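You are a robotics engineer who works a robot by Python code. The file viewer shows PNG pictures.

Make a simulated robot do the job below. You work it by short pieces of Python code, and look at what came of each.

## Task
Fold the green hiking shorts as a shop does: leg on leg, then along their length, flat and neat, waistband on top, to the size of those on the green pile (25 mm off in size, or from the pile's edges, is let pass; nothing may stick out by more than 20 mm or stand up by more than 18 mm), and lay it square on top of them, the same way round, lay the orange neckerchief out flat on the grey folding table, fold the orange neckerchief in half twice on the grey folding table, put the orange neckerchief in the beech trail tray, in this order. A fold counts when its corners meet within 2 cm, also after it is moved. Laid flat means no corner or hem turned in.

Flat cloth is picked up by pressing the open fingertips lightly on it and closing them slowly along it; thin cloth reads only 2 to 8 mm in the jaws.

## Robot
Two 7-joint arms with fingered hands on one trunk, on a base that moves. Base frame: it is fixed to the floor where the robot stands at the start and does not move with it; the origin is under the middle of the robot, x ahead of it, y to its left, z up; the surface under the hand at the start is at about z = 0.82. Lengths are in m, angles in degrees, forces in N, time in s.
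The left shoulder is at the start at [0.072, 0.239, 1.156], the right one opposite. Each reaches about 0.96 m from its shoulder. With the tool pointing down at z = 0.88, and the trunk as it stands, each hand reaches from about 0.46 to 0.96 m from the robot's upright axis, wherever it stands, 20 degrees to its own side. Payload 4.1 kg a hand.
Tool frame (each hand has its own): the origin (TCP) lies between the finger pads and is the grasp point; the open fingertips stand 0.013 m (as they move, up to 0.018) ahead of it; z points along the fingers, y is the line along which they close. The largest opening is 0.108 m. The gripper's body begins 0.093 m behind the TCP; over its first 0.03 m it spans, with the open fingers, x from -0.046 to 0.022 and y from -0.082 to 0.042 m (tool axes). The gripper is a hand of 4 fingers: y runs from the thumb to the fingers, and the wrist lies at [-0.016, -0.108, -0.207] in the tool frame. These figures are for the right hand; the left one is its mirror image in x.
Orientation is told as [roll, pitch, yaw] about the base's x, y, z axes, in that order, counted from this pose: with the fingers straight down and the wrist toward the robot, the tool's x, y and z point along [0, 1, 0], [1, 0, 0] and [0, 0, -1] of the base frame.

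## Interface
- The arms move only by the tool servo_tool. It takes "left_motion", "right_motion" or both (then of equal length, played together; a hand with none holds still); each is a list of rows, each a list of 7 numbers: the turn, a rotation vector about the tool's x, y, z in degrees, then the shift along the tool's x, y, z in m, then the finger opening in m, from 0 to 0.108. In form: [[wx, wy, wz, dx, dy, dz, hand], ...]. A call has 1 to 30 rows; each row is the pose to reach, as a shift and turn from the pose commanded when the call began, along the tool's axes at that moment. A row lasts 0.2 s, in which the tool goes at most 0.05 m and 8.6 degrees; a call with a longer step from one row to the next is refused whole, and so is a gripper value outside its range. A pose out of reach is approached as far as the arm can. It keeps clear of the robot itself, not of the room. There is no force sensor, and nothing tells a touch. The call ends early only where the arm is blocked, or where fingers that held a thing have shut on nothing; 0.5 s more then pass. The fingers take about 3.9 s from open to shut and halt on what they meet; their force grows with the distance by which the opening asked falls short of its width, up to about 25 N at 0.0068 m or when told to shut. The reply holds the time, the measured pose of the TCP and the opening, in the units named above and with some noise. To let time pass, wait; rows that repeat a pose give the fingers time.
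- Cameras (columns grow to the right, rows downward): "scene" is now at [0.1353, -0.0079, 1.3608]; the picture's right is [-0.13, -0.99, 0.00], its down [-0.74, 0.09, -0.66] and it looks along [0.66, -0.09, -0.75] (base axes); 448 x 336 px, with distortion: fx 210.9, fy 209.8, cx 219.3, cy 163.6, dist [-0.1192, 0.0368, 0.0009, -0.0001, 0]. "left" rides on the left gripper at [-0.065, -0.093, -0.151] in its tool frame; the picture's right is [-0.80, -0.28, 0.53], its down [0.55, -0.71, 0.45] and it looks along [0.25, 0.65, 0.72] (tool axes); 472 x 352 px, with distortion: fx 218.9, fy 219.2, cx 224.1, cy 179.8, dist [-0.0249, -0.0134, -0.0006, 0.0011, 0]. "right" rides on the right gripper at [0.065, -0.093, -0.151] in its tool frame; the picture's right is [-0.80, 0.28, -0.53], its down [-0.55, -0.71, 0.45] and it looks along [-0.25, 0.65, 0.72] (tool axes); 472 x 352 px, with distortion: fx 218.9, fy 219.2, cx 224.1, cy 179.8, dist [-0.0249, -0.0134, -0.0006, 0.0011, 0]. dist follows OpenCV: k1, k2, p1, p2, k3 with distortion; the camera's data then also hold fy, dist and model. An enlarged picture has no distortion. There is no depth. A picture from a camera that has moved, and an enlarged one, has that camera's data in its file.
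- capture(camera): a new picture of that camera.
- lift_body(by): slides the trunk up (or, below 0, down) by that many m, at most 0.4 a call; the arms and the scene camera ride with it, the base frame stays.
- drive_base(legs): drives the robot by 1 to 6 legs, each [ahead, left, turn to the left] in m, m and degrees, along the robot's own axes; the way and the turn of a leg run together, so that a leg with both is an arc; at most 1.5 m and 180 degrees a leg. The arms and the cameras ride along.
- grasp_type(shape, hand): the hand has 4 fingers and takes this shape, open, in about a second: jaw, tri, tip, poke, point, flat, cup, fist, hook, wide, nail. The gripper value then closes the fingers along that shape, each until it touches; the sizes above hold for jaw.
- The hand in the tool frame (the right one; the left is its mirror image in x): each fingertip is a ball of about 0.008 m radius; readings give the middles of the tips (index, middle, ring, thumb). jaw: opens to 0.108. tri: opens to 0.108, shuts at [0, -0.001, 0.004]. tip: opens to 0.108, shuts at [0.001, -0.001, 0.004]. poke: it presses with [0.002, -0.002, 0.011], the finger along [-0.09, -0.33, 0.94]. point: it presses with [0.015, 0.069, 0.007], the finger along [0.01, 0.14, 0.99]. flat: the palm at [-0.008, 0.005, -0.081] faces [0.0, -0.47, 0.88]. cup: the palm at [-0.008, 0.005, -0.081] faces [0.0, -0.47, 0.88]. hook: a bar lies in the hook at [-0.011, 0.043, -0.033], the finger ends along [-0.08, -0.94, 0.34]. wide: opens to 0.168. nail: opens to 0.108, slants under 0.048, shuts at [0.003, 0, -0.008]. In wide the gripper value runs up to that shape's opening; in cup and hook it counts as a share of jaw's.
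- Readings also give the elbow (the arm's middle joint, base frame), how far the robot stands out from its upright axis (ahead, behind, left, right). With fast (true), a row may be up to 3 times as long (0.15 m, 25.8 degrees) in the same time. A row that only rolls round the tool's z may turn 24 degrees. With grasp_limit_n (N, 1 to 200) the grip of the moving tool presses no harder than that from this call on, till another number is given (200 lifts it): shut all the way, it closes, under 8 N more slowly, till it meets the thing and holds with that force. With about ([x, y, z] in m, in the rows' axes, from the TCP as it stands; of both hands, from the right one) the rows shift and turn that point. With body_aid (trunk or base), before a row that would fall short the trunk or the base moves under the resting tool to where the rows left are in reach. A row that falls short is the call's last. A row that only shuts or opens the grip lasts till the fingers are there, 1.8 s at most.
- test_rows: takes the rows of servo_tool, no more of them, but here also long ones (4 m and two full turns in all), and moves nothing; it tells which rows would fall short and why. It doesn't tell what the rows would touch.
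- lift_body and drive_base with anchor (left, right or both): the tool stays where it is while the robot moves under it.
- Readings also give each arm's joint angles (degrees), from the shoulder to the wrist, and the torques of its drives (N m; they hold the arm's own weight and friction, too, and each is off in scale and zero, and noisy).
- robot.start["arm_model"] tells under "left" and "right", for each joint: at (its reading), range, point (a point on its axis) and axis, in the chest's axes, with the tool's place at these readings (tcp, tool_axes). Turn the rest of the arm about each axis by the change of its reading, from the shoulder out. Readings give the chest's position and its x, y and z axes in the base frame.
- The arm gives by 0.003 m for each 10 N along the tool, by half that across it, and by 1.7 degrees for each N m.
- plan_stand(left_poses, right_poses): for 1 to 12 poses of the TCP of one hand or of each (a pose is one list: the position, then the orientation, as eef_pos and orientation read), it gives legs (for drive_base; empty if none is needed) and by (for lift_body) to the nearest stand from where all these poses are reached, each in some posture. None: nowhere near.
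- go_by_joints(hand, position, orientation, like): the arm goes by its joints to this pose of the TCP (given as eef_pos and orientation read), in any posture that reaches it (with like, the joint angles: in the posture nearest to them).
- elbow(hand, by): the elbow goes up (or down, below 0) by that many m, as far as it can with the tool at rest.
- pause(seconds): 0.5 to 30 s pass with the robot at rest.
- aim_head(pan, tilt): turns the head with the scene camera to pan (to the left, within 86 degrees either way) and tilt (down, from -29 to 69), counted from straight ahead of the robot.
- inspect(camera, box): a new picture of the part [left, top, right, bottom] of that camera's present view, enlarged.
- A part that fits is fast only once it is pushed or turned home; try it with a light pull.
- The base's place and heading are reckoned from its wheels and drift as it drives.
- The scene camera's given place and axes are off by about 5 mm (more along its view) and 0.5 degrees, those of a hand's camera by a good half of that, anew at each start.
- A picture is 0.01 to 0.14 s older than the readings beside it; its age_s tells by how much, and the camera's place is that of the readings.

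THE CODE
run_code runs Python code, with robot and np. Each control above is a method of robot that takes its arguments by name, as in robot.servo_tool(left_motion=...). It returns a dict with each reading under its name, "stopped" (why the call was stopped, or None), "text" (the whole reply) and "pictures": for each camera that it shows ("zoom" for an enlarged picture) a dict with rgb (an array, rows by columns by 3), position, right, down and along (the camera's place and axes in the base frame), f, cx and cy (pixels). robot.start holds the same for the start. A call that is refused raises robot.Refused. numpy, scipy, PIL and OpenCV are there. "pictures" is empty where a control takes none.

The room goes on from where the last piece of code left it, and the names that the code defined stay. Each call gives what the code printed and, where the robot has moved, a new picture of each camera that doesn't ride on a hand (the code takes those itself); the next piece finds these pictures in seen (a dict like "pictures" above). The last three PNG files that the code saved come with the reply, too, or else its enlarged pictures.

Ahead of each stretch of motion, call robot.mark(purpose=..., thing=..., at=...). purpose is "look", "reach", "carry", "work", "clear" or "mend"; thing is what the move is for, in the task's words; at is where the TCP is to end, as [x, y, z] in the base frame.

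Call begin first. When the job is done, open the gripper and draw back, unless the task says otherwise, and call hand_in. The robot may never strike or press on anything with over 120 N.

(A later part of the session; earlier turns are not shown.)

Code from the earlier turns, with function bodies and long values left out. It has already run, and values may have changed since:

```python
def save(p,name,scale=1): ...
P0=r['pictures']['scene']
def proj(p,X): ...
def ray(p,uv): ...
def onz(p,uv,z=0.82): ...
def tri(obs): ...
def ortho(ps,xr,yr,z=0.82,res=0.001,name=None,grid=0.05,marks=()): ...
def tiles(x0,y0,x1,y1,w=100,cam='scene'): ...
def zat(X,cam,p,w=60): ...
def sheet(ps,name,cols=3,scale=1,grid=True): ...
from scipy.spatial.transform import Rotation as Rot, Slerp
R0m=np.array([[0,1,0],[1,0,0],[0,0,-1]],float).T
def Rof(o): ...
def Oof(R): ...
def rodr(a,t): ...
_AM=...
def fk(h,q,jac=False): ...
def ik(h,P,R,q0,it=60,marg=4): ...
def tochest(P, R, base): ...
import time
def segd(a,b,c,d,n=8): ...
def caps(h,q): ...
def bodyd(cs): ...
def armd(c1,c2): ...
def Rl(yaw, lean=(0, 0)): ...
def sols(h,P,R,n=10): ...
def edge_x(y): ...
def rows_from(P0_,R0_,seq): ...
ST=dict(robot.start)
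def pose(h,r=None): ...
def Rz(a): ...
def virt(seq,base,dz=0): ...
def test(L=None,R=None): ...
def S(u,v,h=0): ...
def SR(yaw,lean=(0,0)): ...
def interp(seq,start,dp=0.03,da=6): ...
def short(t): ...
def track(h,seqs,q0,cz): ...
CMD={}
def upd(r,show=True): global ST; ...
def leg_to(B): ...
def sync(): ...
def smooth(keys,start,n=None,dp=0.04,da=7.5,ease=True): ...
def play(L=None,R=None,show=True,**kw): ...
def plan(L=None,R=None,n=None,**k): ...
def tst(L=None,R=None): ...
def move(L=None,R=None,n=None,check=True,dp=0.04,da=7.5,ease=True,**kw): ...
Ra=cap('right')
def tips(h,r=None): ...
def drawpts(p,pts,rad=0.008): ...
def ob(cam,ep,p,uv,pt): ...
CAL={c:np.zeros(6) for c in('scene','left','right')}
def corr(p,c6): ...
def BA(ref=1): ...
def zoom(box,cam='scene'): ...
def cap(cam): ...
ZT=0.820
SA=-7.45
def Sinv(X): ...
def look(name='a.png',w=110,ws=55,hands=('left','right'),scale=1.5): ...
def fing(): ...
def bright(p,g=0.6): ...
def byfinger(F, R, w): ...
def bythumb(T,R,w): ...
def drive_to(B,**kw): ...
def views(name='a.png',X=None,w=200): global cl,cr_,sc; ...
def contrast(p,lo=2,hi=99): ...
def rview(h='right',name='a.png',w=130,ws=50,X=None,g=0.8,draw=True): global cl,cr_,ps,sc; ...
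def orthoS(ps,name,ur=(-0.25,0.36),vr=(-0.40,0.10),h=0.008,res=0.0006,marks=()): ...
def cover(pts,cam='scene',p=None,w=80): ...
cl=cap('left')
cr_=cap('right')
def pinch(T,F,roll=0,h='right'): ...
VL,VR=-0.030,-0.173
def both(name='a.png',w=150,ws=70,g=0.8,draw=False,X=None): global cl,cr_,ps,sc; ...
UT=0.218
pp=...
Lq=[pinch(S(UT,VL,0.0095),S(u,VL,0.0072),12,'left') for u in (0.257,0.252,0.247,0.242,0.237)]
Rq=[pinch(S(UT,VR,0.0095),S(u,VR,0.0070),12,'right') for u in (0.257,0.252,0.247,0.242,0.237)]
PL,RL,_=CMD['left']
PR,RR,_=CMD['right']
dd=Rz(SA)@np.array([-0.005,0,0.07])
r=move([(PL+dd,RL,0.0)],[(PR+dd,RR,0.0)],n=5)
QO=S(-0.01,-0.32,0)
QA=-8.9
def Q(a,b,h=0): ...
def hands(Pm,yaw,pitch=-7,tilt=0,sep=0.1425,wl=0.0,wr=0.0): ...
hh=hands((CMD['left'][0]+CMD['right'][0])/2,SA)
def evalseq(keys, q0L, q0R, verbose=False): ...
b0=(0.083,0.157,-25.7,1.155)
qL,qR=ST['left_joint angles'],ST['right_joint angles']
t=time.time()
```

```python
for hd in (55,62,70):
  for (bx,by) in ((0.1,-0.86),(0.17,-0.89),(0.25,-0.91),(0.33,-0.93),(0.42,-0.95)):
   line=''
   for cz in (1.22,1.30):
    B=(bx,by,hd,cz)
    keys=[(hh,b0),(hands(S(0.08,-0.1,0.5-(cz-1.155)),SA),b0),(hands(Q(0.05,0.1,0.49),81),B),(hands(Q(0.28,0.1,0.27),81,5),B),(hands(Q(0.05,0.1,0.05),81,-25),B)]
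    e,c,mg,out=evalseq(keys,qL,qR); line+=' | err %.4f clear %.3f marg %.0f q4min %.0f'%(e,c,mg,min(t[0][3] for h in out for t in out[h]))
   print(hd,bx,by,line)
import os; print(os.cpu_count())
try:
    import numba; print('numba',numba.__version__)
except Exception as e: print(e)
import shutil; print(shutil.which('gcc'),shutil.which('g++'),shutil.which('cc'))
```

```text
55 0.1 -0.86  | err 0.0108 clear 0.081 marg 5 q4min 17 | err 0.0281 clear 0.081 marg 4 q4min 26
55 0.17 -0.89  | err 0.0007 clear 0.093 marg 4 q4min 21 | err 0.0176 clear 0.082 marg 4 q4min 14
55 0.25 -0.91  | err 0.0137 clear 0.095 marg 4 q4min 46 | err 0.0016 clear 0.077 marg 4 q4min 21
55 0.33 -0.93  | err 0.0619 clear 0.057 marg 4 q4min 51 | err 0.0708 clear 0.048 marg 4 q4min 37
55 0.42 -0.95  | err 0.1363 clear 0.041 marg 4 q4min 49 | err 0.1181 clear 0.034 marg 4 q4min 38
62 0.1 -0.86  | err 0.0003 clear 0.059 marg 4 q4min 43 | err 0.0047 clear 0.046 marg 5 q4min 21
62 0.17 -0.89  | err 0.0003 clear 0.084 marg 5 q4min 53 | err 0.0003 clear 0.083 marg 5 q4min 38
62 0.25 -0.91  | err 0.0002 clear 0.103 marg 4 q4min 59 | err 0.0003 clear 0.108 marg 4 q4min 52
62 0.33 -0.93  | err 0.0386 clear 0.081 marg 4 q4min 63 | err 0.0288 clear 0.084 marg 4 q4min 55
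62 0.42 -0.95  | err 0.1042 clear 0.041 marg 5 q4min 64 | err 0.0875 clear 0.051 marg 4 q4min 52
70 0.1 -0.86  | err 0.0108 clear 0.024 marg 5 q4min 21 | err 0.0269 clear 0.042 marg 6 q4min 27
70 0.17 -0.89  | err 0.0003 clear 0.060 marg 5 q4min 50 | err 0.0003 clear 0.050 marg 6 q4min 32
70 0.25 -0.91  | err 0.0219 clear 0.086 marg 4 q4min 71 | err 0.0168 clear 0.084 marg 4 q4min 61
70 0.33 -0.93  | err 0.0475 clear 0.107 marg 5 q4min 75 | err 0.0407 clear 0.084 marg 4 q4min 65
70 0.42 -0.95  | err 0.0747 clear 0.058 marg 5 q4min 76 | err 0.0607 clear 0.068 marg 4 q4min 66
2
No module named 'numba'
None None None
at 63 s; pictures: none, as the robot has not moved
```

```python
def lift(by,**kw):
    r=upd(robot.lift_body(by=by,**kw))
    for h in('left','right'): CMD[h]=(*pose(h),CMD[h][2])
    return r
lift(0.11)
k1=hands(S(0.16,-0.1015,0.33),SA); k2=hands(S(0.10,-0.1015,0.50),SA)
r=move([k1[0],k2[0]],[k1[1],k2[1]],n=14); fing()
views(X=S(0.1,-0.15,0.22),w=230)
```

```text
t 65.0 stopped None base [0.0803, 0.1581, -25.7] chest [0.0889, 0.1561, 1.2655]
  left [0.8278, 0.0246, 1.0102] [-12.1, 7.1, -7.5] w 0.0116 q [46.3, 35.7, -32.0, 100.0, 34.8, -92.4, 67.8]
  right [0.8092, -0.1153, 1.0095] [12.2, 7.6, -7.4] w 0.0119 q [85.1, 24.7, -81.9, 71.2, 74.1, -52.2, 55.9]
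t 68.9 stopped None base [0.0803, 0.1581, -25.7] chest [0.0874, 0.1564, 1.2646]
  left [0.7038, 0.0416, 1.3213] [-12.1, 6.8, -7.4] w 0.0116 q [89.4, 62.9, -47.9, 117.8, 82.8, -101.6, 95.1]
  right [0.6856, -0.0988, 1.3217] [11.9, 6.8, -7.5] w 0.0119 q [106.8, 44.5, -68.9, 95.2, 92.7, -75.0, 63.9]
  err left [-0.0018  0.0004  0.0013] [-0.1 -0.2  0.1]
  err right [-0.0016  0.0013  0.0017] [-0.1 -0.2 -0. ]
["left joints allow a turn about the tool's z of: [160.0, -120.0]", "right joints allow a turn about the tool's z of: [50.0, -110.0]"]
left 0.0116 [[-0.0014, 0.0108, 0.0033], [0.0097, -0.0026, -0.0634], [0.0262, -0.0051, -0.0716], [-0.0009, -0.0084, 0.0014]] tipz [1.3171 1.3811 1.386  1.3211] tq [22.33, 5.77, 9.84, -2.54, -1.4, 0.21, 0.08]
right 0.0119 [[0.0015, 0.0113, 0.0025], [-0.0094, -0.0033, -0.0632], [-0.0273, -0.0049, -0.0705], [0.0009, -0.0085, 0.0019]] tipz [1.3182 1.3816 1.3852 1.321 ] tq [18.9, 8.16, 9.23, -3.99, -2.01, 0.8, 0.24]
at 72 s; pictures: scene, a.png
```

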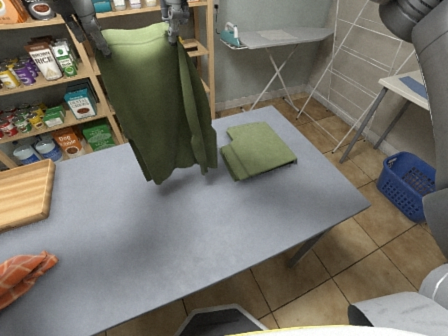

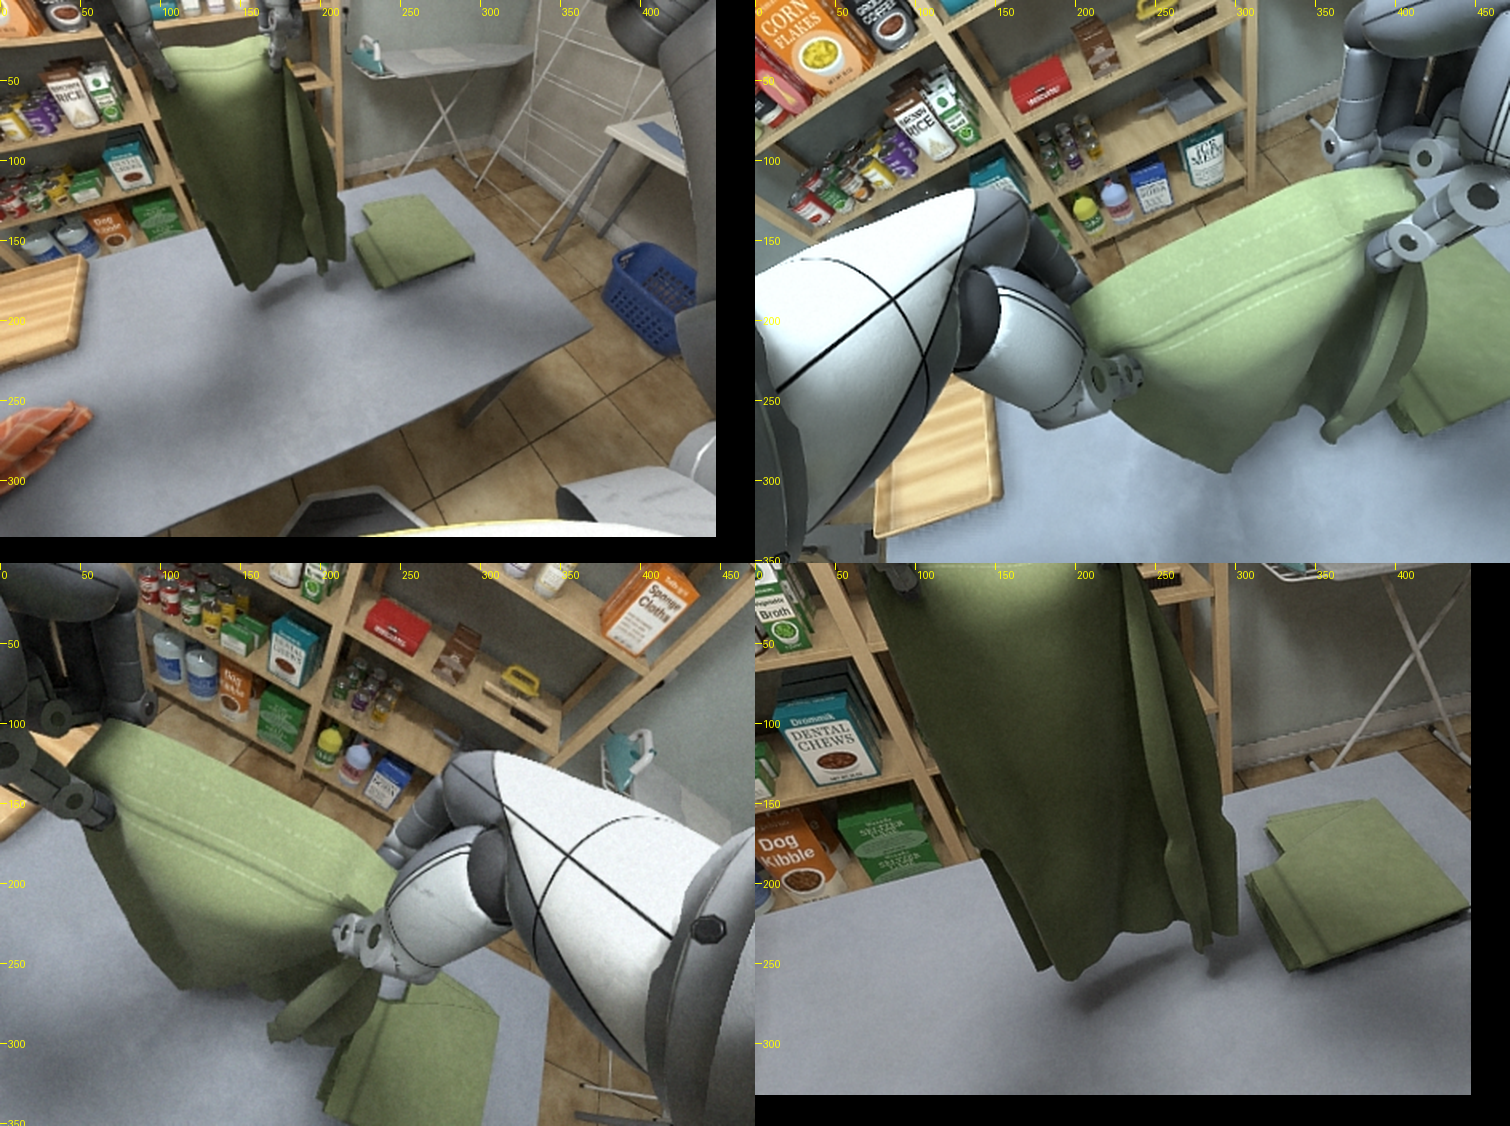

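```python
sc=cap('scene'); cl=cap('left'); cr_=cap('right')
Xh=S(0.08,-0.16,0.07)
ps=[contrast(zat(Xh,'scene',sc,90),1,70),contrast(zat(Xh,'left',cl,130)),contrast(zat(Xh,'right',cr_,130)),contrast(zat(S(0.08,-0.18,0.33),'scene',sc,110),1,80)]
sheet(ps,'a.png',2,1.6)
```

```text
at 75 s; pictures: a.png
```

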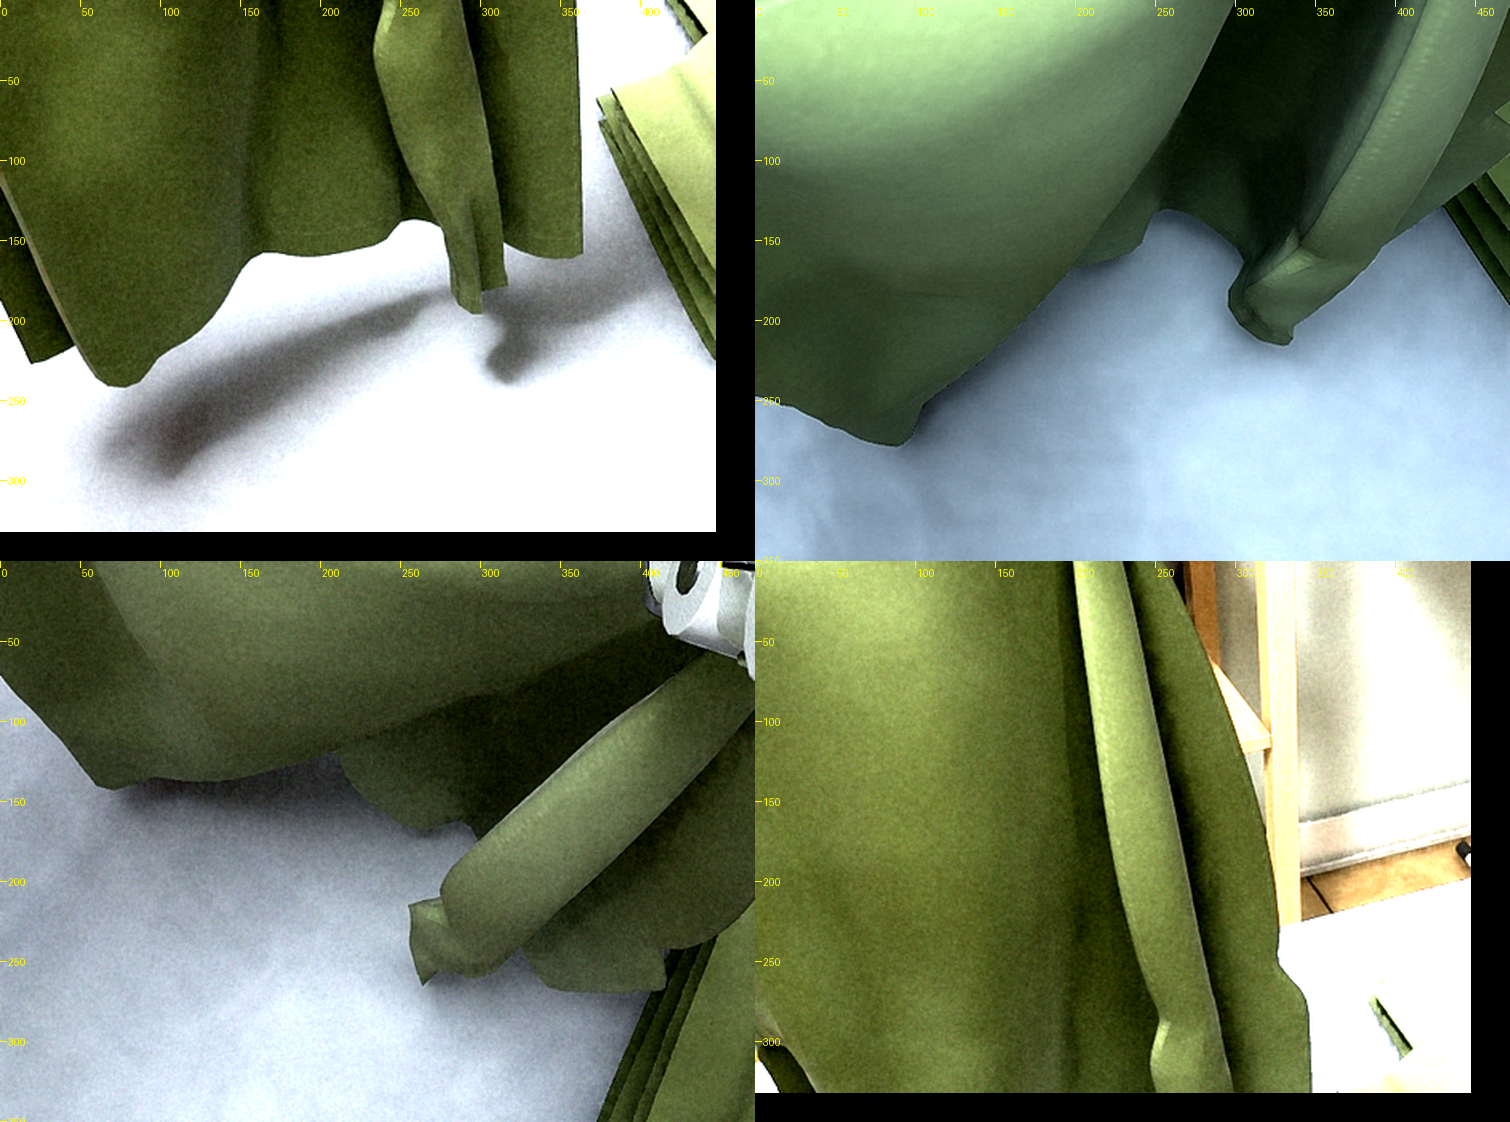

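```python
k=hands(S(0.10,-0.09,0.505),SA,tilt=16)
r=move([k[0]],[k[1]],n=8)
sc=cap('scene'); cl=cap('left'); cr_=cap('right')
Xh=S(0.08,-0.10,0.09)
ps=[zat(S(0.1,-0.1,0.25),'scene',sc,230),contrast(zat(Xh,'scene',sc,110),1,70),contrast(zat(Xh,'left',cl,170)),contrast(zat(Xh,'right',cr_,170))]
sheet(ps,'a.png',2,1.6)
```

```text
t 76.8 stopped None base [0.0804, 0.1581, -25.7] chest [0.0881, 0.1573, 1.2646]
  left [0.7053, 0.0504, 1.3064] [-28.0, 6.7, -9.3] w 0.0116 q [77.4, 70.0, -40.2, 124.8, 80.4, -86.6, 99.6]
  right [0.6889, -0.0839, 1.3454] [-4.3, 6.5, -9.3] w 0.0116 q [115.0, 37.4, -73.5, 89.7, 90.0, -85.4, 60.5]
  err left [-0.0015  0.0005  0.001 ] [ 0.1 -0.   0.1]
  err right [-0.0001  0.002   0.0008] [-0.2 -0.2  0.1]
["left joints allow a turn about the tool's z of: [240.0, -130.0]", "right joints allow a turn about the tool's z of: [50.0, -100.0]"]
at 78 s; pictures: scene, a.png
```

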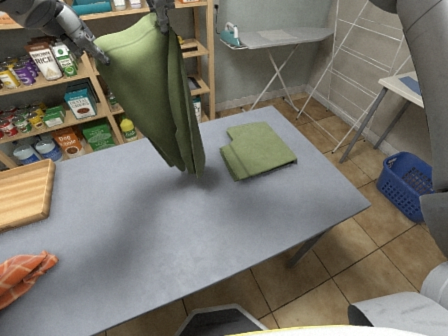

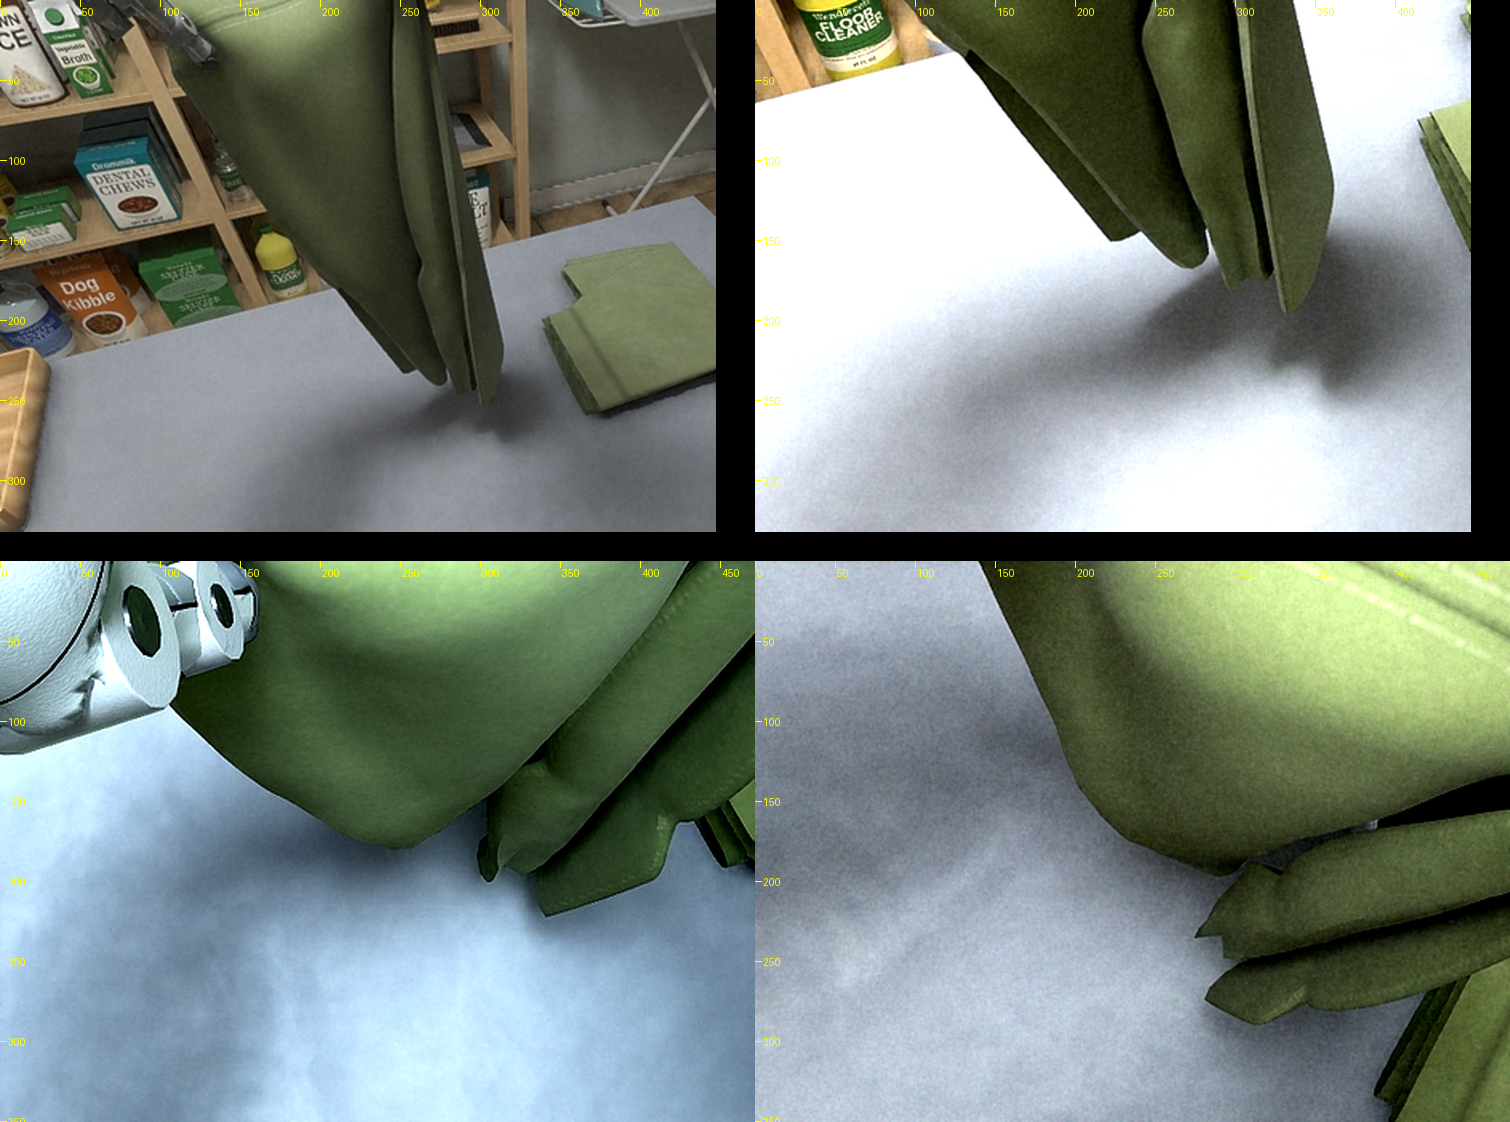

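```python
robot.mark(purpose='mend',thing='green hiking shorts',at=list(S(0.10,-0.12,0.52)))
k=hands(S(0.10,-0.12,0.53),SA,tilt=-16); k0=hands(S(0.10,-0.105,0.52),SA,tilt=0)
r=move([k0[0],k[0]],[k0[1],k[1]],n=12)
def hang(Xh,name='a.png'):
    global sc,cl,cr_,ps
    sc=cap('scene'); cl=cap('left'); cr_=cap('right')
    ps=[zat(Xh+[0,0,0.17],'scene',sc,250),contrast(zat(Xh,'scene',sc,120),1,70),contrast(zat(Xh,'left',cl,190)),contrast(zat(Xh,'right',cr_,190))]
    sheet(ps,name,2,1.6)
hang(S(0.08,-0.10,0.09))
```

```text
t 81.5 stopped None base [0.0803, 0.1581, -25.7] chest [0.0878, 0.1559, 1.2662]
  left [0.7013, 0.0202, 1.371] [4.4, 6.5, -5.5] w 0.0116 q [110.6, 56.3, -67.6, 104.6, 90.2, -107.3, 87.9]
  right [0.6842, -0.1147, 1.3319] [27.9, 6.5, -5.7] w 0.0119 q [99.3, 49.5, -61.6, 95.8, 98.2, -67.3, 63.1]
  err left [-0.0016  0.      0.0014] [ 0.3 -0.3 -0. ]
  err right [-0.0009  0.001   0.0015] [-0.2 -0.2 -0.2]
["left joints allow a turn about the tool's z of: [140.0, -60.0]", "right joints allow a turn about the tool's z of: [50.0, -110.0]"]
at 84 s; pictures: scene, a.png
```

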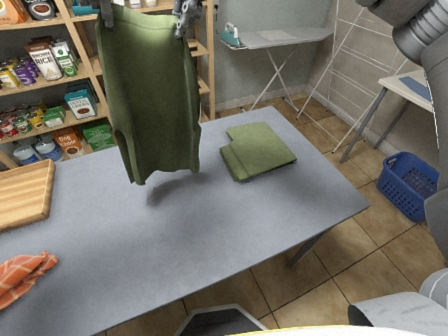

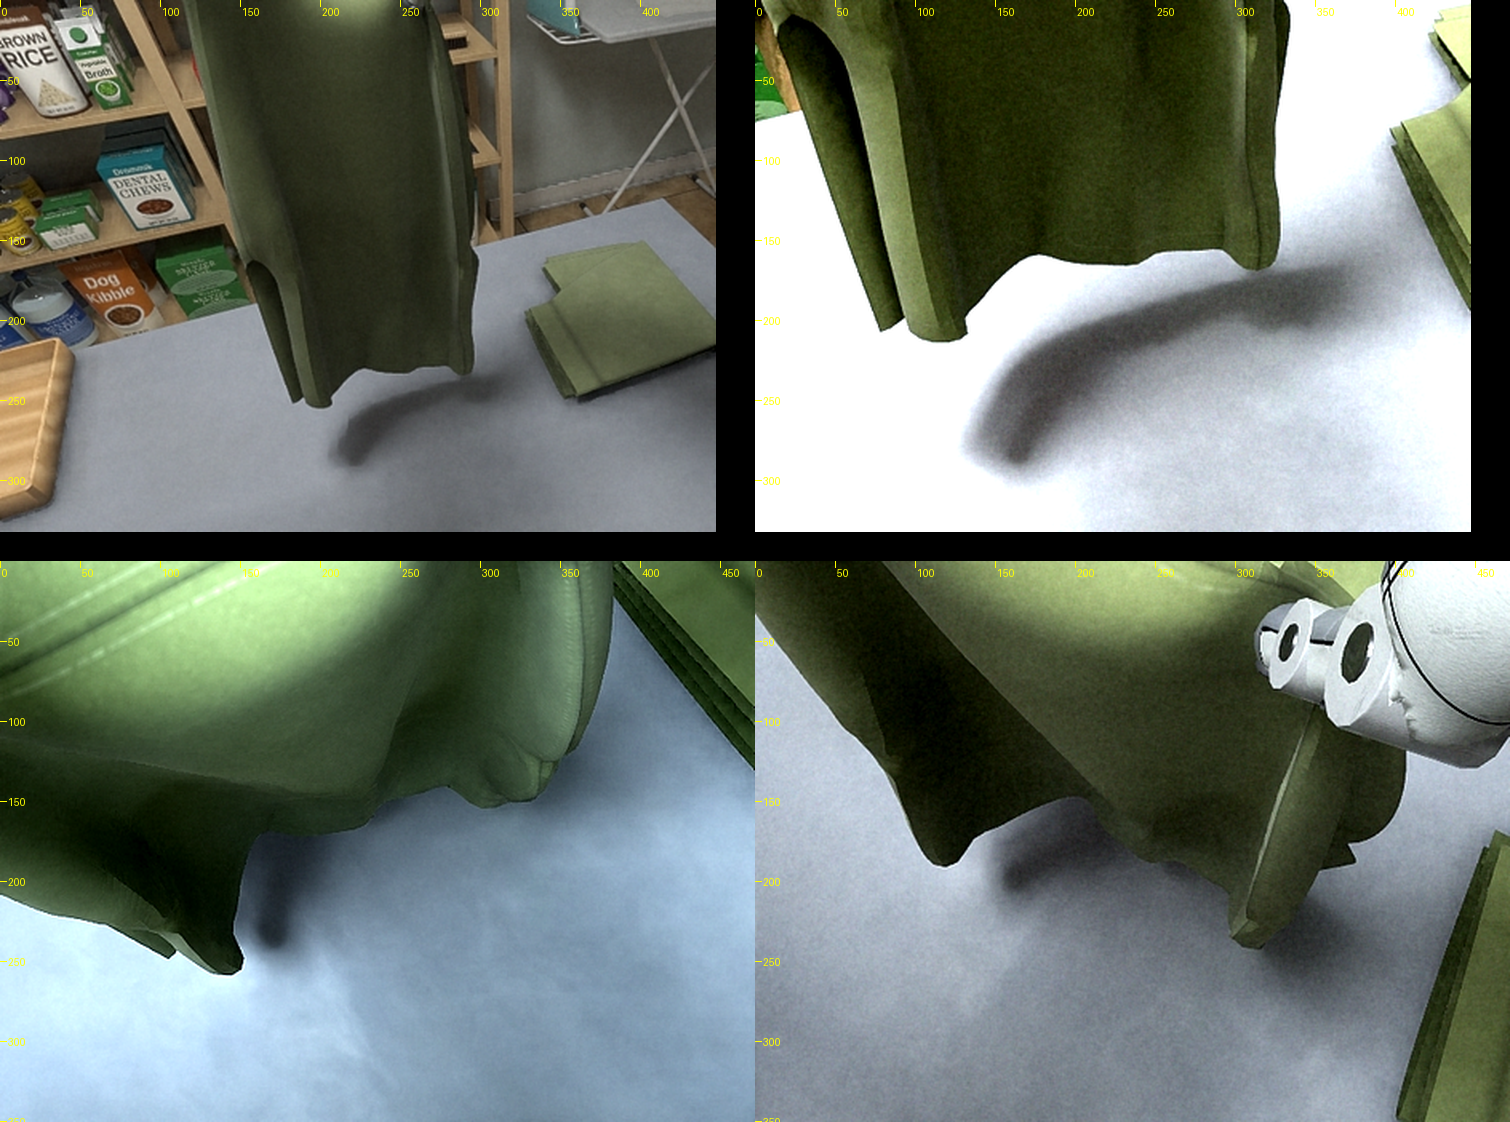

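```python
robot.mark(purpose='carry',thing='green hiking shorts',at=list(Q(0.05,0.1,0.5)))
k=hands(S(0.10,-0.13,0.535),SA,tilt=-10.5)
r=move([k[0]],[k[1]],n=4)
hang(S(0.08,-0.12,0.09))
print('wall',onz(Ra,(0,78),0),onz(Ra,(135,33),0))
robot.mark(purpose='look',thing='floor beside the grey folding table',at=list(k[1][0]))
r=upd(robot.aim_head(pan=-80,tilt=55),False); pf=cap('scene')
ortho([sc,pf],(-1.3,1.2),(-2.0,0.4),z=0,res=0.003,grid=0.25,name='b.png',marks=[(0.08,0.157),(-0.08,-0.3),(-0.13,-0.62),(-0.02,-0.86),(0.21,-0.9)])
```

```text
t 85.6 stopped None base [0.0803, 0.1581, -25.7] chest [0.0877, 0.1558, 1.2648]
  left [0.7001, 0.0121, 1.3683] [-1.3, 6.6, -6.3] w 0.0116 q [111.8, 58.9, -69.8, 106.4, 91.6, -100.5, 90.4]
  right [0.6828, -0.1262, 1.343] [22.4, 6.8, -6.2] w 0.0119 q [102.3, 48.9, -62.7, 93.5, 98.0, -71.9, 60.6]
  err left [-0.0017  0.0003  0.0003] [ 0.1 -0.3 -0.1]
  err right [-0.0008  0.0009  0.001 ] [-0.2 -0.1 -0. ]
["left joints allow a turn about the tool's z of: [150.0, -60.0]", "right joints allow a turn about the tool's z of: [50.0, -100.0]"]
wall [-0.4405  1.1473  0.    ] [-0.188   2.2142  0.    ]
at 88 s; pictures: scene, a.png, b.png
```

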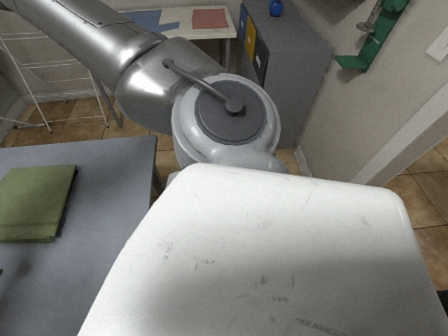

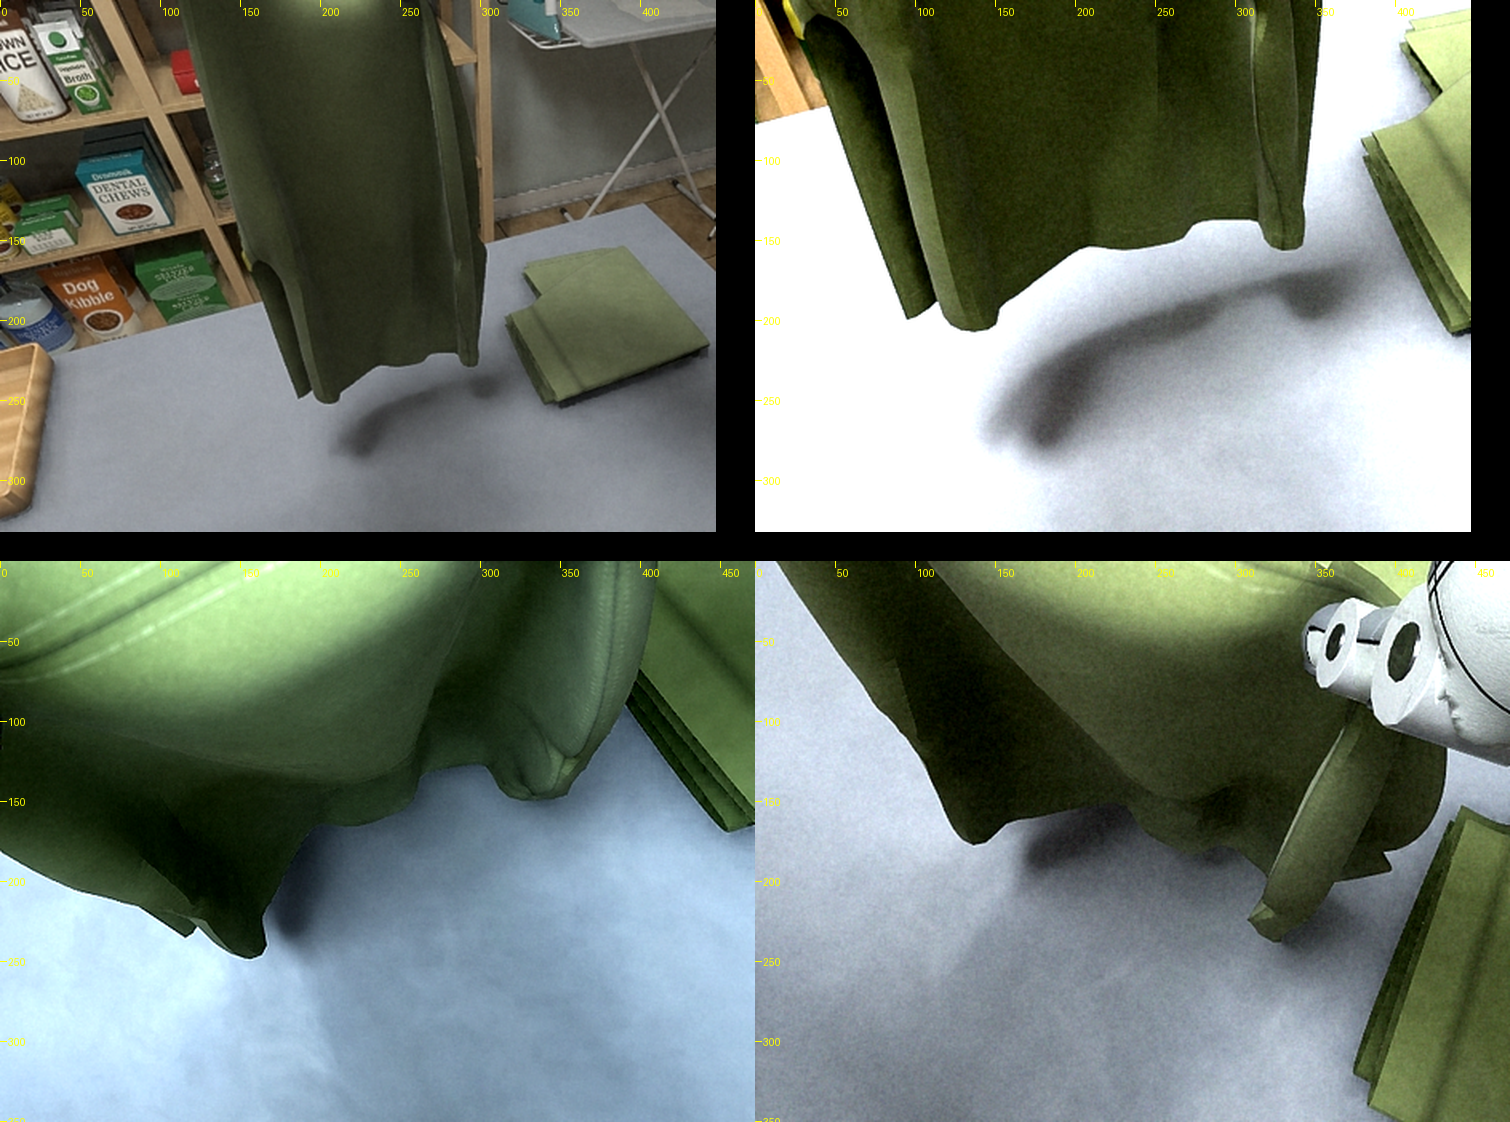

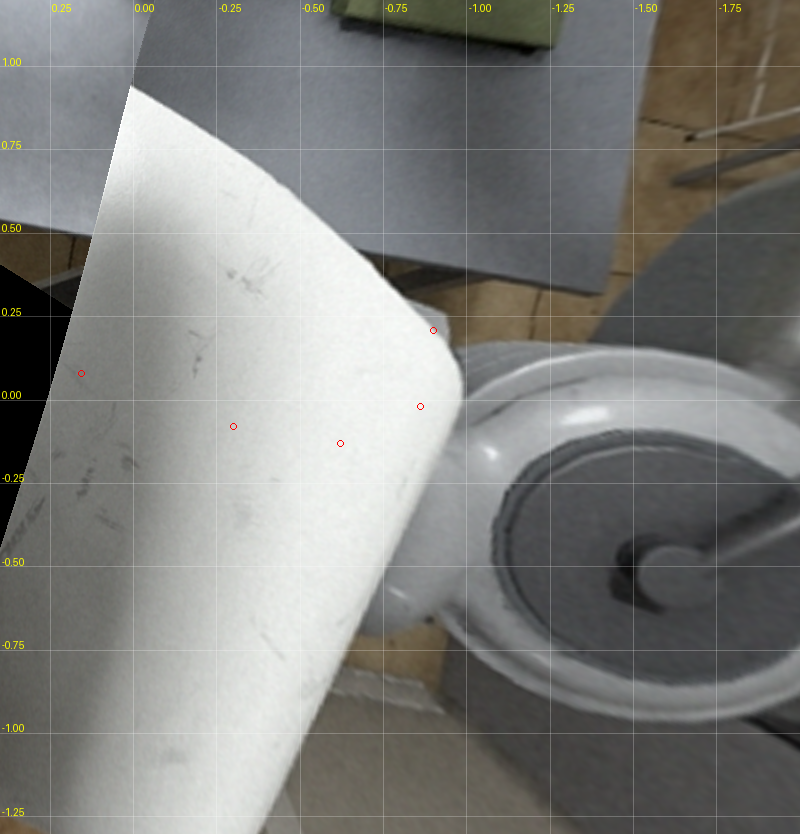

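```python
z=zoom([190,0,400,158]); sheet([z,pf],'a.png',2,2)
F=onz(pf,(295,149),0); print('floor corner',F)
d=ray(pf,(335,55)); o=pf['position']; s=(F[:2]-o[:2])@d[:2]/(d[:2]@d[:2]); print('top',o+s*d)
```

```text
floor corner [-0.8747 -0.8928  0.    ]
top [-0.8675 -0.9002  0.8821]
at 88 s; pictures: a.png
```

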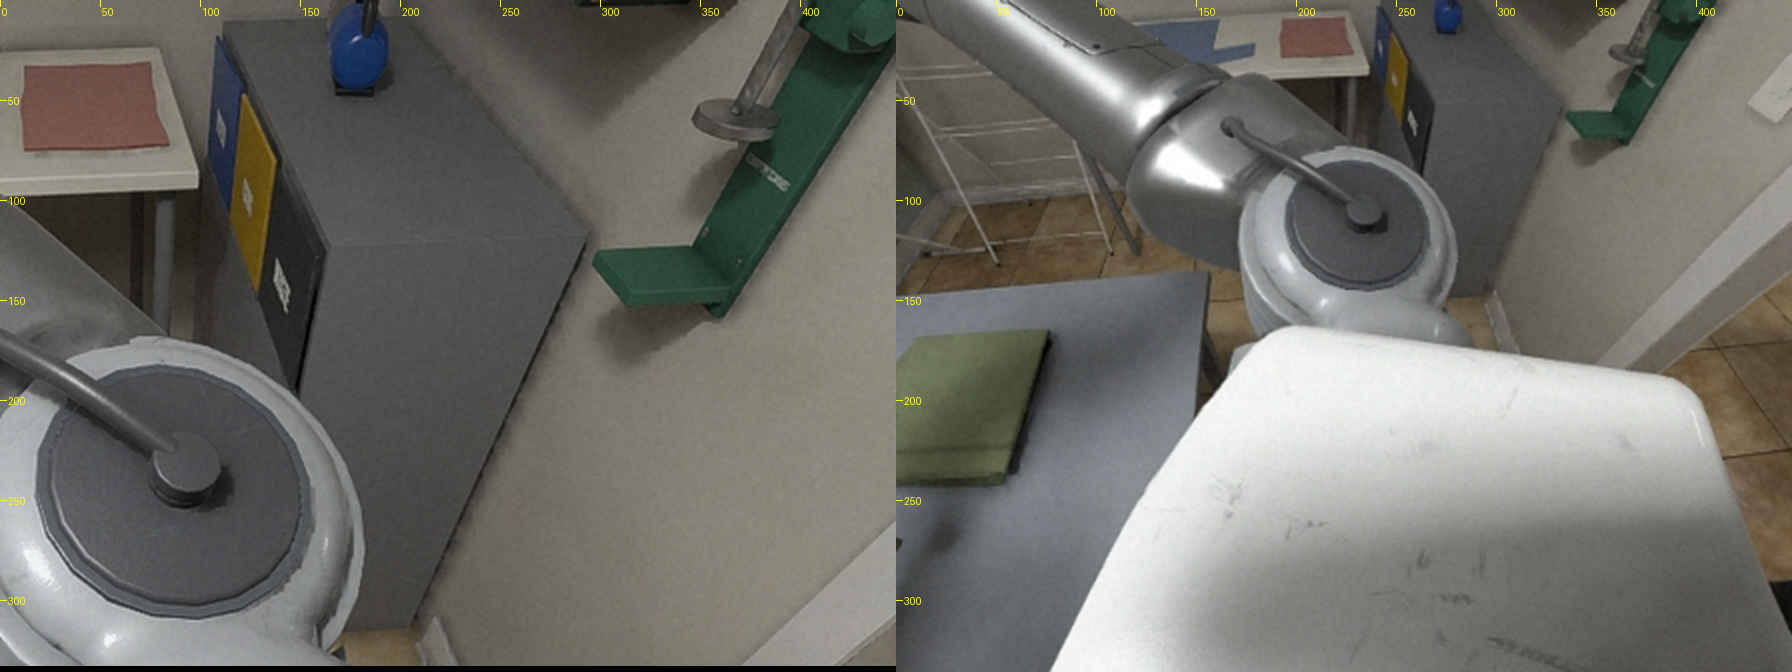

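```python
CB=onz(z,(165,123),0.883); CB2=onz(z,(112,11),0.883); print('cabinet',CB,CB2)
print('table corner',onz(pf,(156.5,136),ZT))
# base outline from two trunk heights of the scene camera
def rel(X,b): return (Rz(-b[2])@(np.array(X)-[b[0],b[1],0])).round(3)
for zb in (0.15,0.2,0.25,0.3):
    print(zb,[rel(onz(corr(P0,CAL['scene']),uv,zb),(0.0028,0.0013,-0.1)) for uv in((190,307),(238,301))],[rel(onz(sc,uv,zb),(0.0803,0.1581,-25.7)) for uv in((193,308),(237,303.5))])
for zb in (0.2,0.25,0.3):
    print(zb,[rel(onz(corr(Ra,CAL['right']),uv,zb),(0.1115,0.4042,-26)) for uv in((0,166),(51,174),(91,216),(88,233))])
```

```text
cabinet [-0.495  -1.0081  0.883 ] [-0.6726 -1.9596  0.883 ]
table corner [ 0.2027 -0.5796  0.82  ]
0.15 [array([0.274, 0.121, 0.15 ]), array([ 0.27 , -0.119,  0.15 ])] [array([0.285, 0.117, 0.15 ]), array([ 0.275, -0.121,  0.15 ])]
0.2 [array([0.268, 0.116, 0.2  ]), array([ 0.265, -0.115,  0.2  ])] [array([0.28 , 0.113, 0.2  ]), array([ 0.27 , -0.117,  0.2  ])]
0.25 [array([0.262, 0.111, 0.25 ]), array([ 0.259, -0.11 ,  0.25 ])] [array([0.274, 0.108, 0.25 ]), array([ 0.265, -0.113,  0.25 ])]
0.3 [array([0.256, 0.105, 0.3  ]), array([ 0.253, -0.106,  0.3  ])] [array([0.269, 0.103, 0.3  ]), array([ 0.26 , -0.108,  0.3  ])]
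0.2 [array([-0.242,  0.161,  0.2  ]), array([-0.133,  0.273,  0.2  ]), array([0.088, 0.282, 0.2  ]), array([0.135, 0.236, 0.2  ])]
0.25 [array([-0.213,  0.155,  0.25 ]), array([-0.109,  0.261,  0.25 ]), array([0.099, 0.269, 0.25 ]), array([0.144, 0.226, 0.25 ])]
0.3 [array([-0.183,  0.149,  0.3  ]), array([-0.086,  0.249,  0.3  ]), array([0.111, 0.257, 0.3  ]), array([0.153, 0.215, 0.3  ])]
at 88 s; pictures: none, as the robot has not moved
```

```python
robot.mark(purpose='carry',thing='green hiking shorts',at=list(Q(0.05,0.1,0.5)))
r=upd(robot.aim_head(pan=-14,tilt=44),False)
def legs_through(Bs):
    x,y,h=ST['robot x, y, heading']; out=[]
    for B in Bs:
        d=(Rz(-h)@np.array([B[0]-x,B[1]-y,0]))[:2]; th=np.radians(B[2]-h)
        if abs(th)>1e-4:
            V=np.array([[np.sin(th),-(1-np.cos(th))],[1-np.cos(th),np.sin(th)]])/th; d=np.linalg.solve(V,d)
        out.append([float(d[0]),float(d[1]),float(np.degrees(th))]); x,y,h=B
    return out
def drive_through(Bs,**kw):
    lg=legs_through(Bs); print(lg); r=upd(robot.drive_base(legs=lg,**kw))
    for h in('left','right'): CMD[h]=(*pose(h),CMD[h][2])
    if r['stopped']: print(r['text'])
    return r
r=drive_through([(-0.13,-0.68,22),(0.21,-0.90,62)]); fing()
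views(X=Q(0.1,0.15,0.1),w=200)
```

```text
[[-0.1885316237433073, -0.8693412519830134, 47.7], [0.10763302211802668, -0.39905089619509804, 40.0]]
t 96.9 stopped None base [0.2146, -0.8877, 65.0] chest [0.2167, -0.8795, 1.2648]
  left [0.3498, -0.2651, 1.3686] [-1.3, 6.6, 84.7] w 0.0116 q [111.8, 58.9, -69.8, 106.4, 91.6, -100.6, 90.4]
  right [0.4884, -0.2797, 1.3429] [22.4, 6.8, 84.7] w 0.0119 q [102.3, 48.9, -62.8, 93.5, 98.0, -71.9, 60.7]
left 0.0116 [[-0.0008, 0.01, 0.0031], [0.0097, -0.0026, -0.0634], [0.0262, -0.0051, -0.0716], [-0.0009, -0.0084, 0.0014]] tipz [1.3644 1.4316 1.4397 1.3682] tq [23.12, 5.26, 9.63, -2.98, -1.54, 0.0, 0.15]
right 0.0119 [[0.001, 0.01, 0.0026], [-0.0094, -0.0033, -0.0632], [-0.0273, -0.0049, -0.0705], [0.0009, -0.0085, 0.0019]] tipz [1.3397 1.3978 1.3979 1.3425] tq [19.9, 8.94, 9.91, -3.33, -1.8, 1.11, 0.28]
at 100 s; pictures: scene, a.png
```

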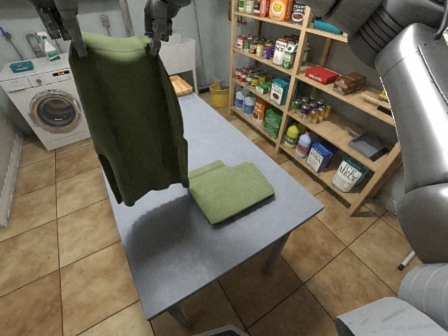

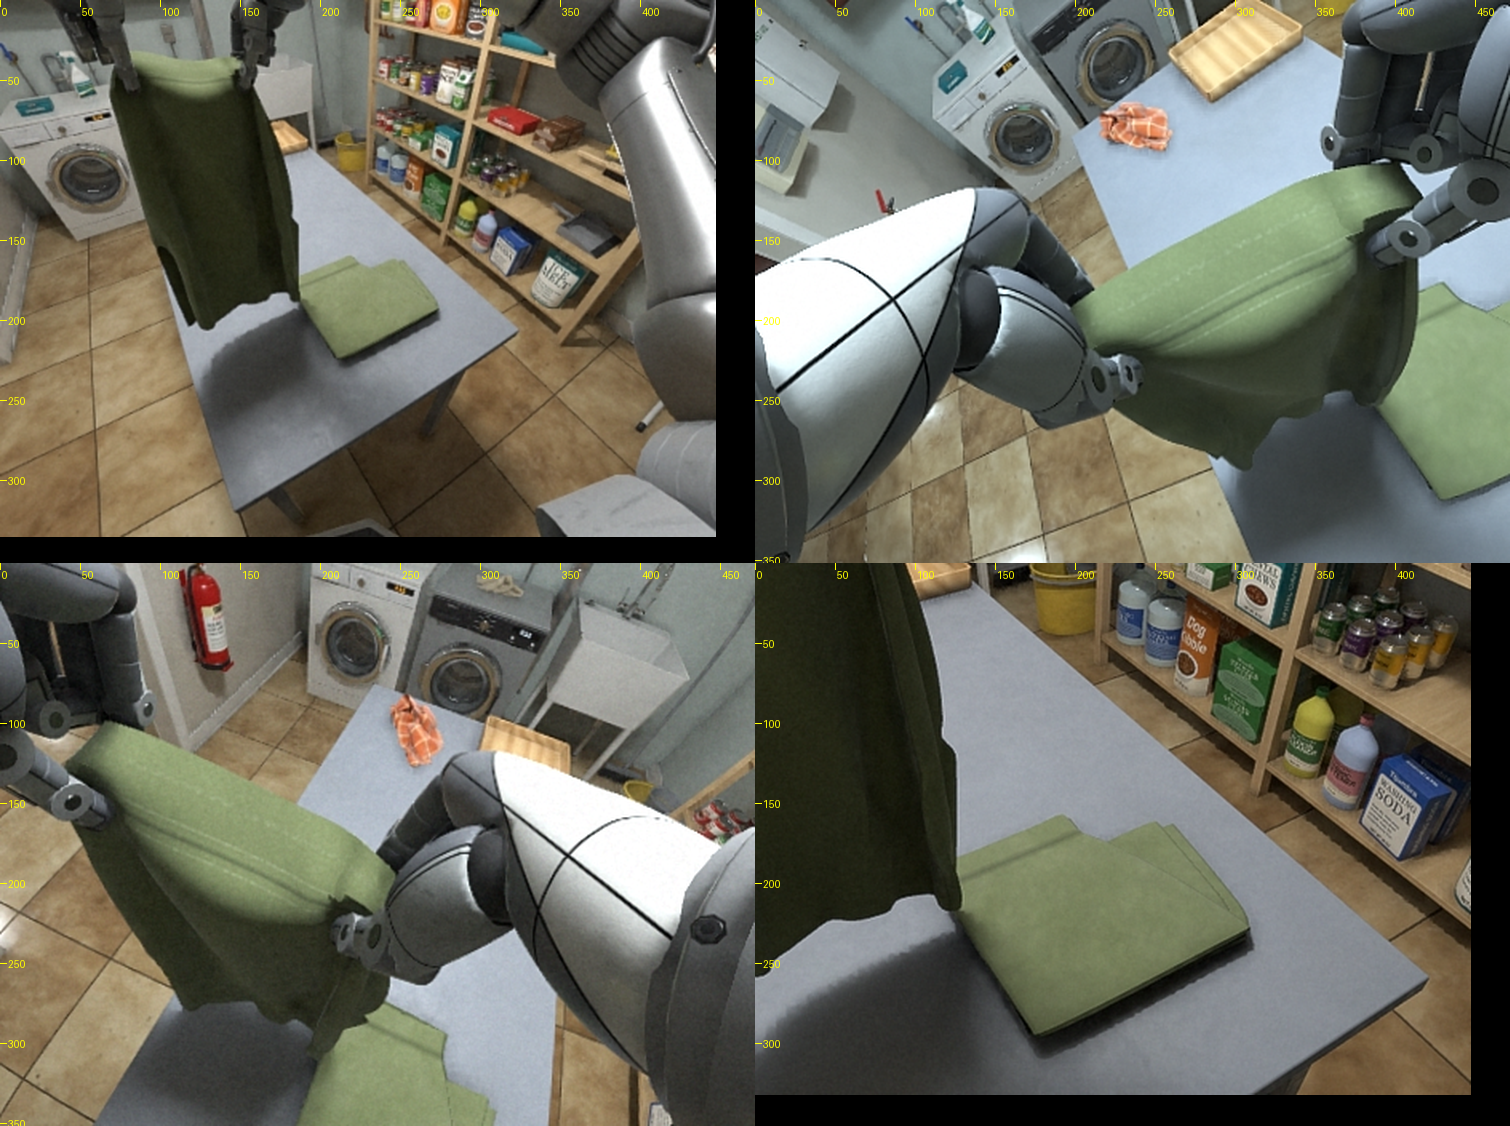

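```python
TP=[sc]+tiles(175,145,290,235,w=60)
ortho(TP,(0.48,0.95),(-0.65,-0.15),z=0.845,res=0.0006,name='a.png')
ortho([cr_]+tiles(180,260,330,352,w=90,cam='right'),(0.48,0.95),(-0.65,-0.15),z=0.845,res=0.0006,name='b.png')
ortho([cl]+tiles(370,160,472,330,w=90,cam='left'),(0.48,0.95),(-0.65,-0.15),z=0.845,res=0.0006,name='c.png')
```

```text
at 100 s; pictures: a.png, b.png, c.png
```

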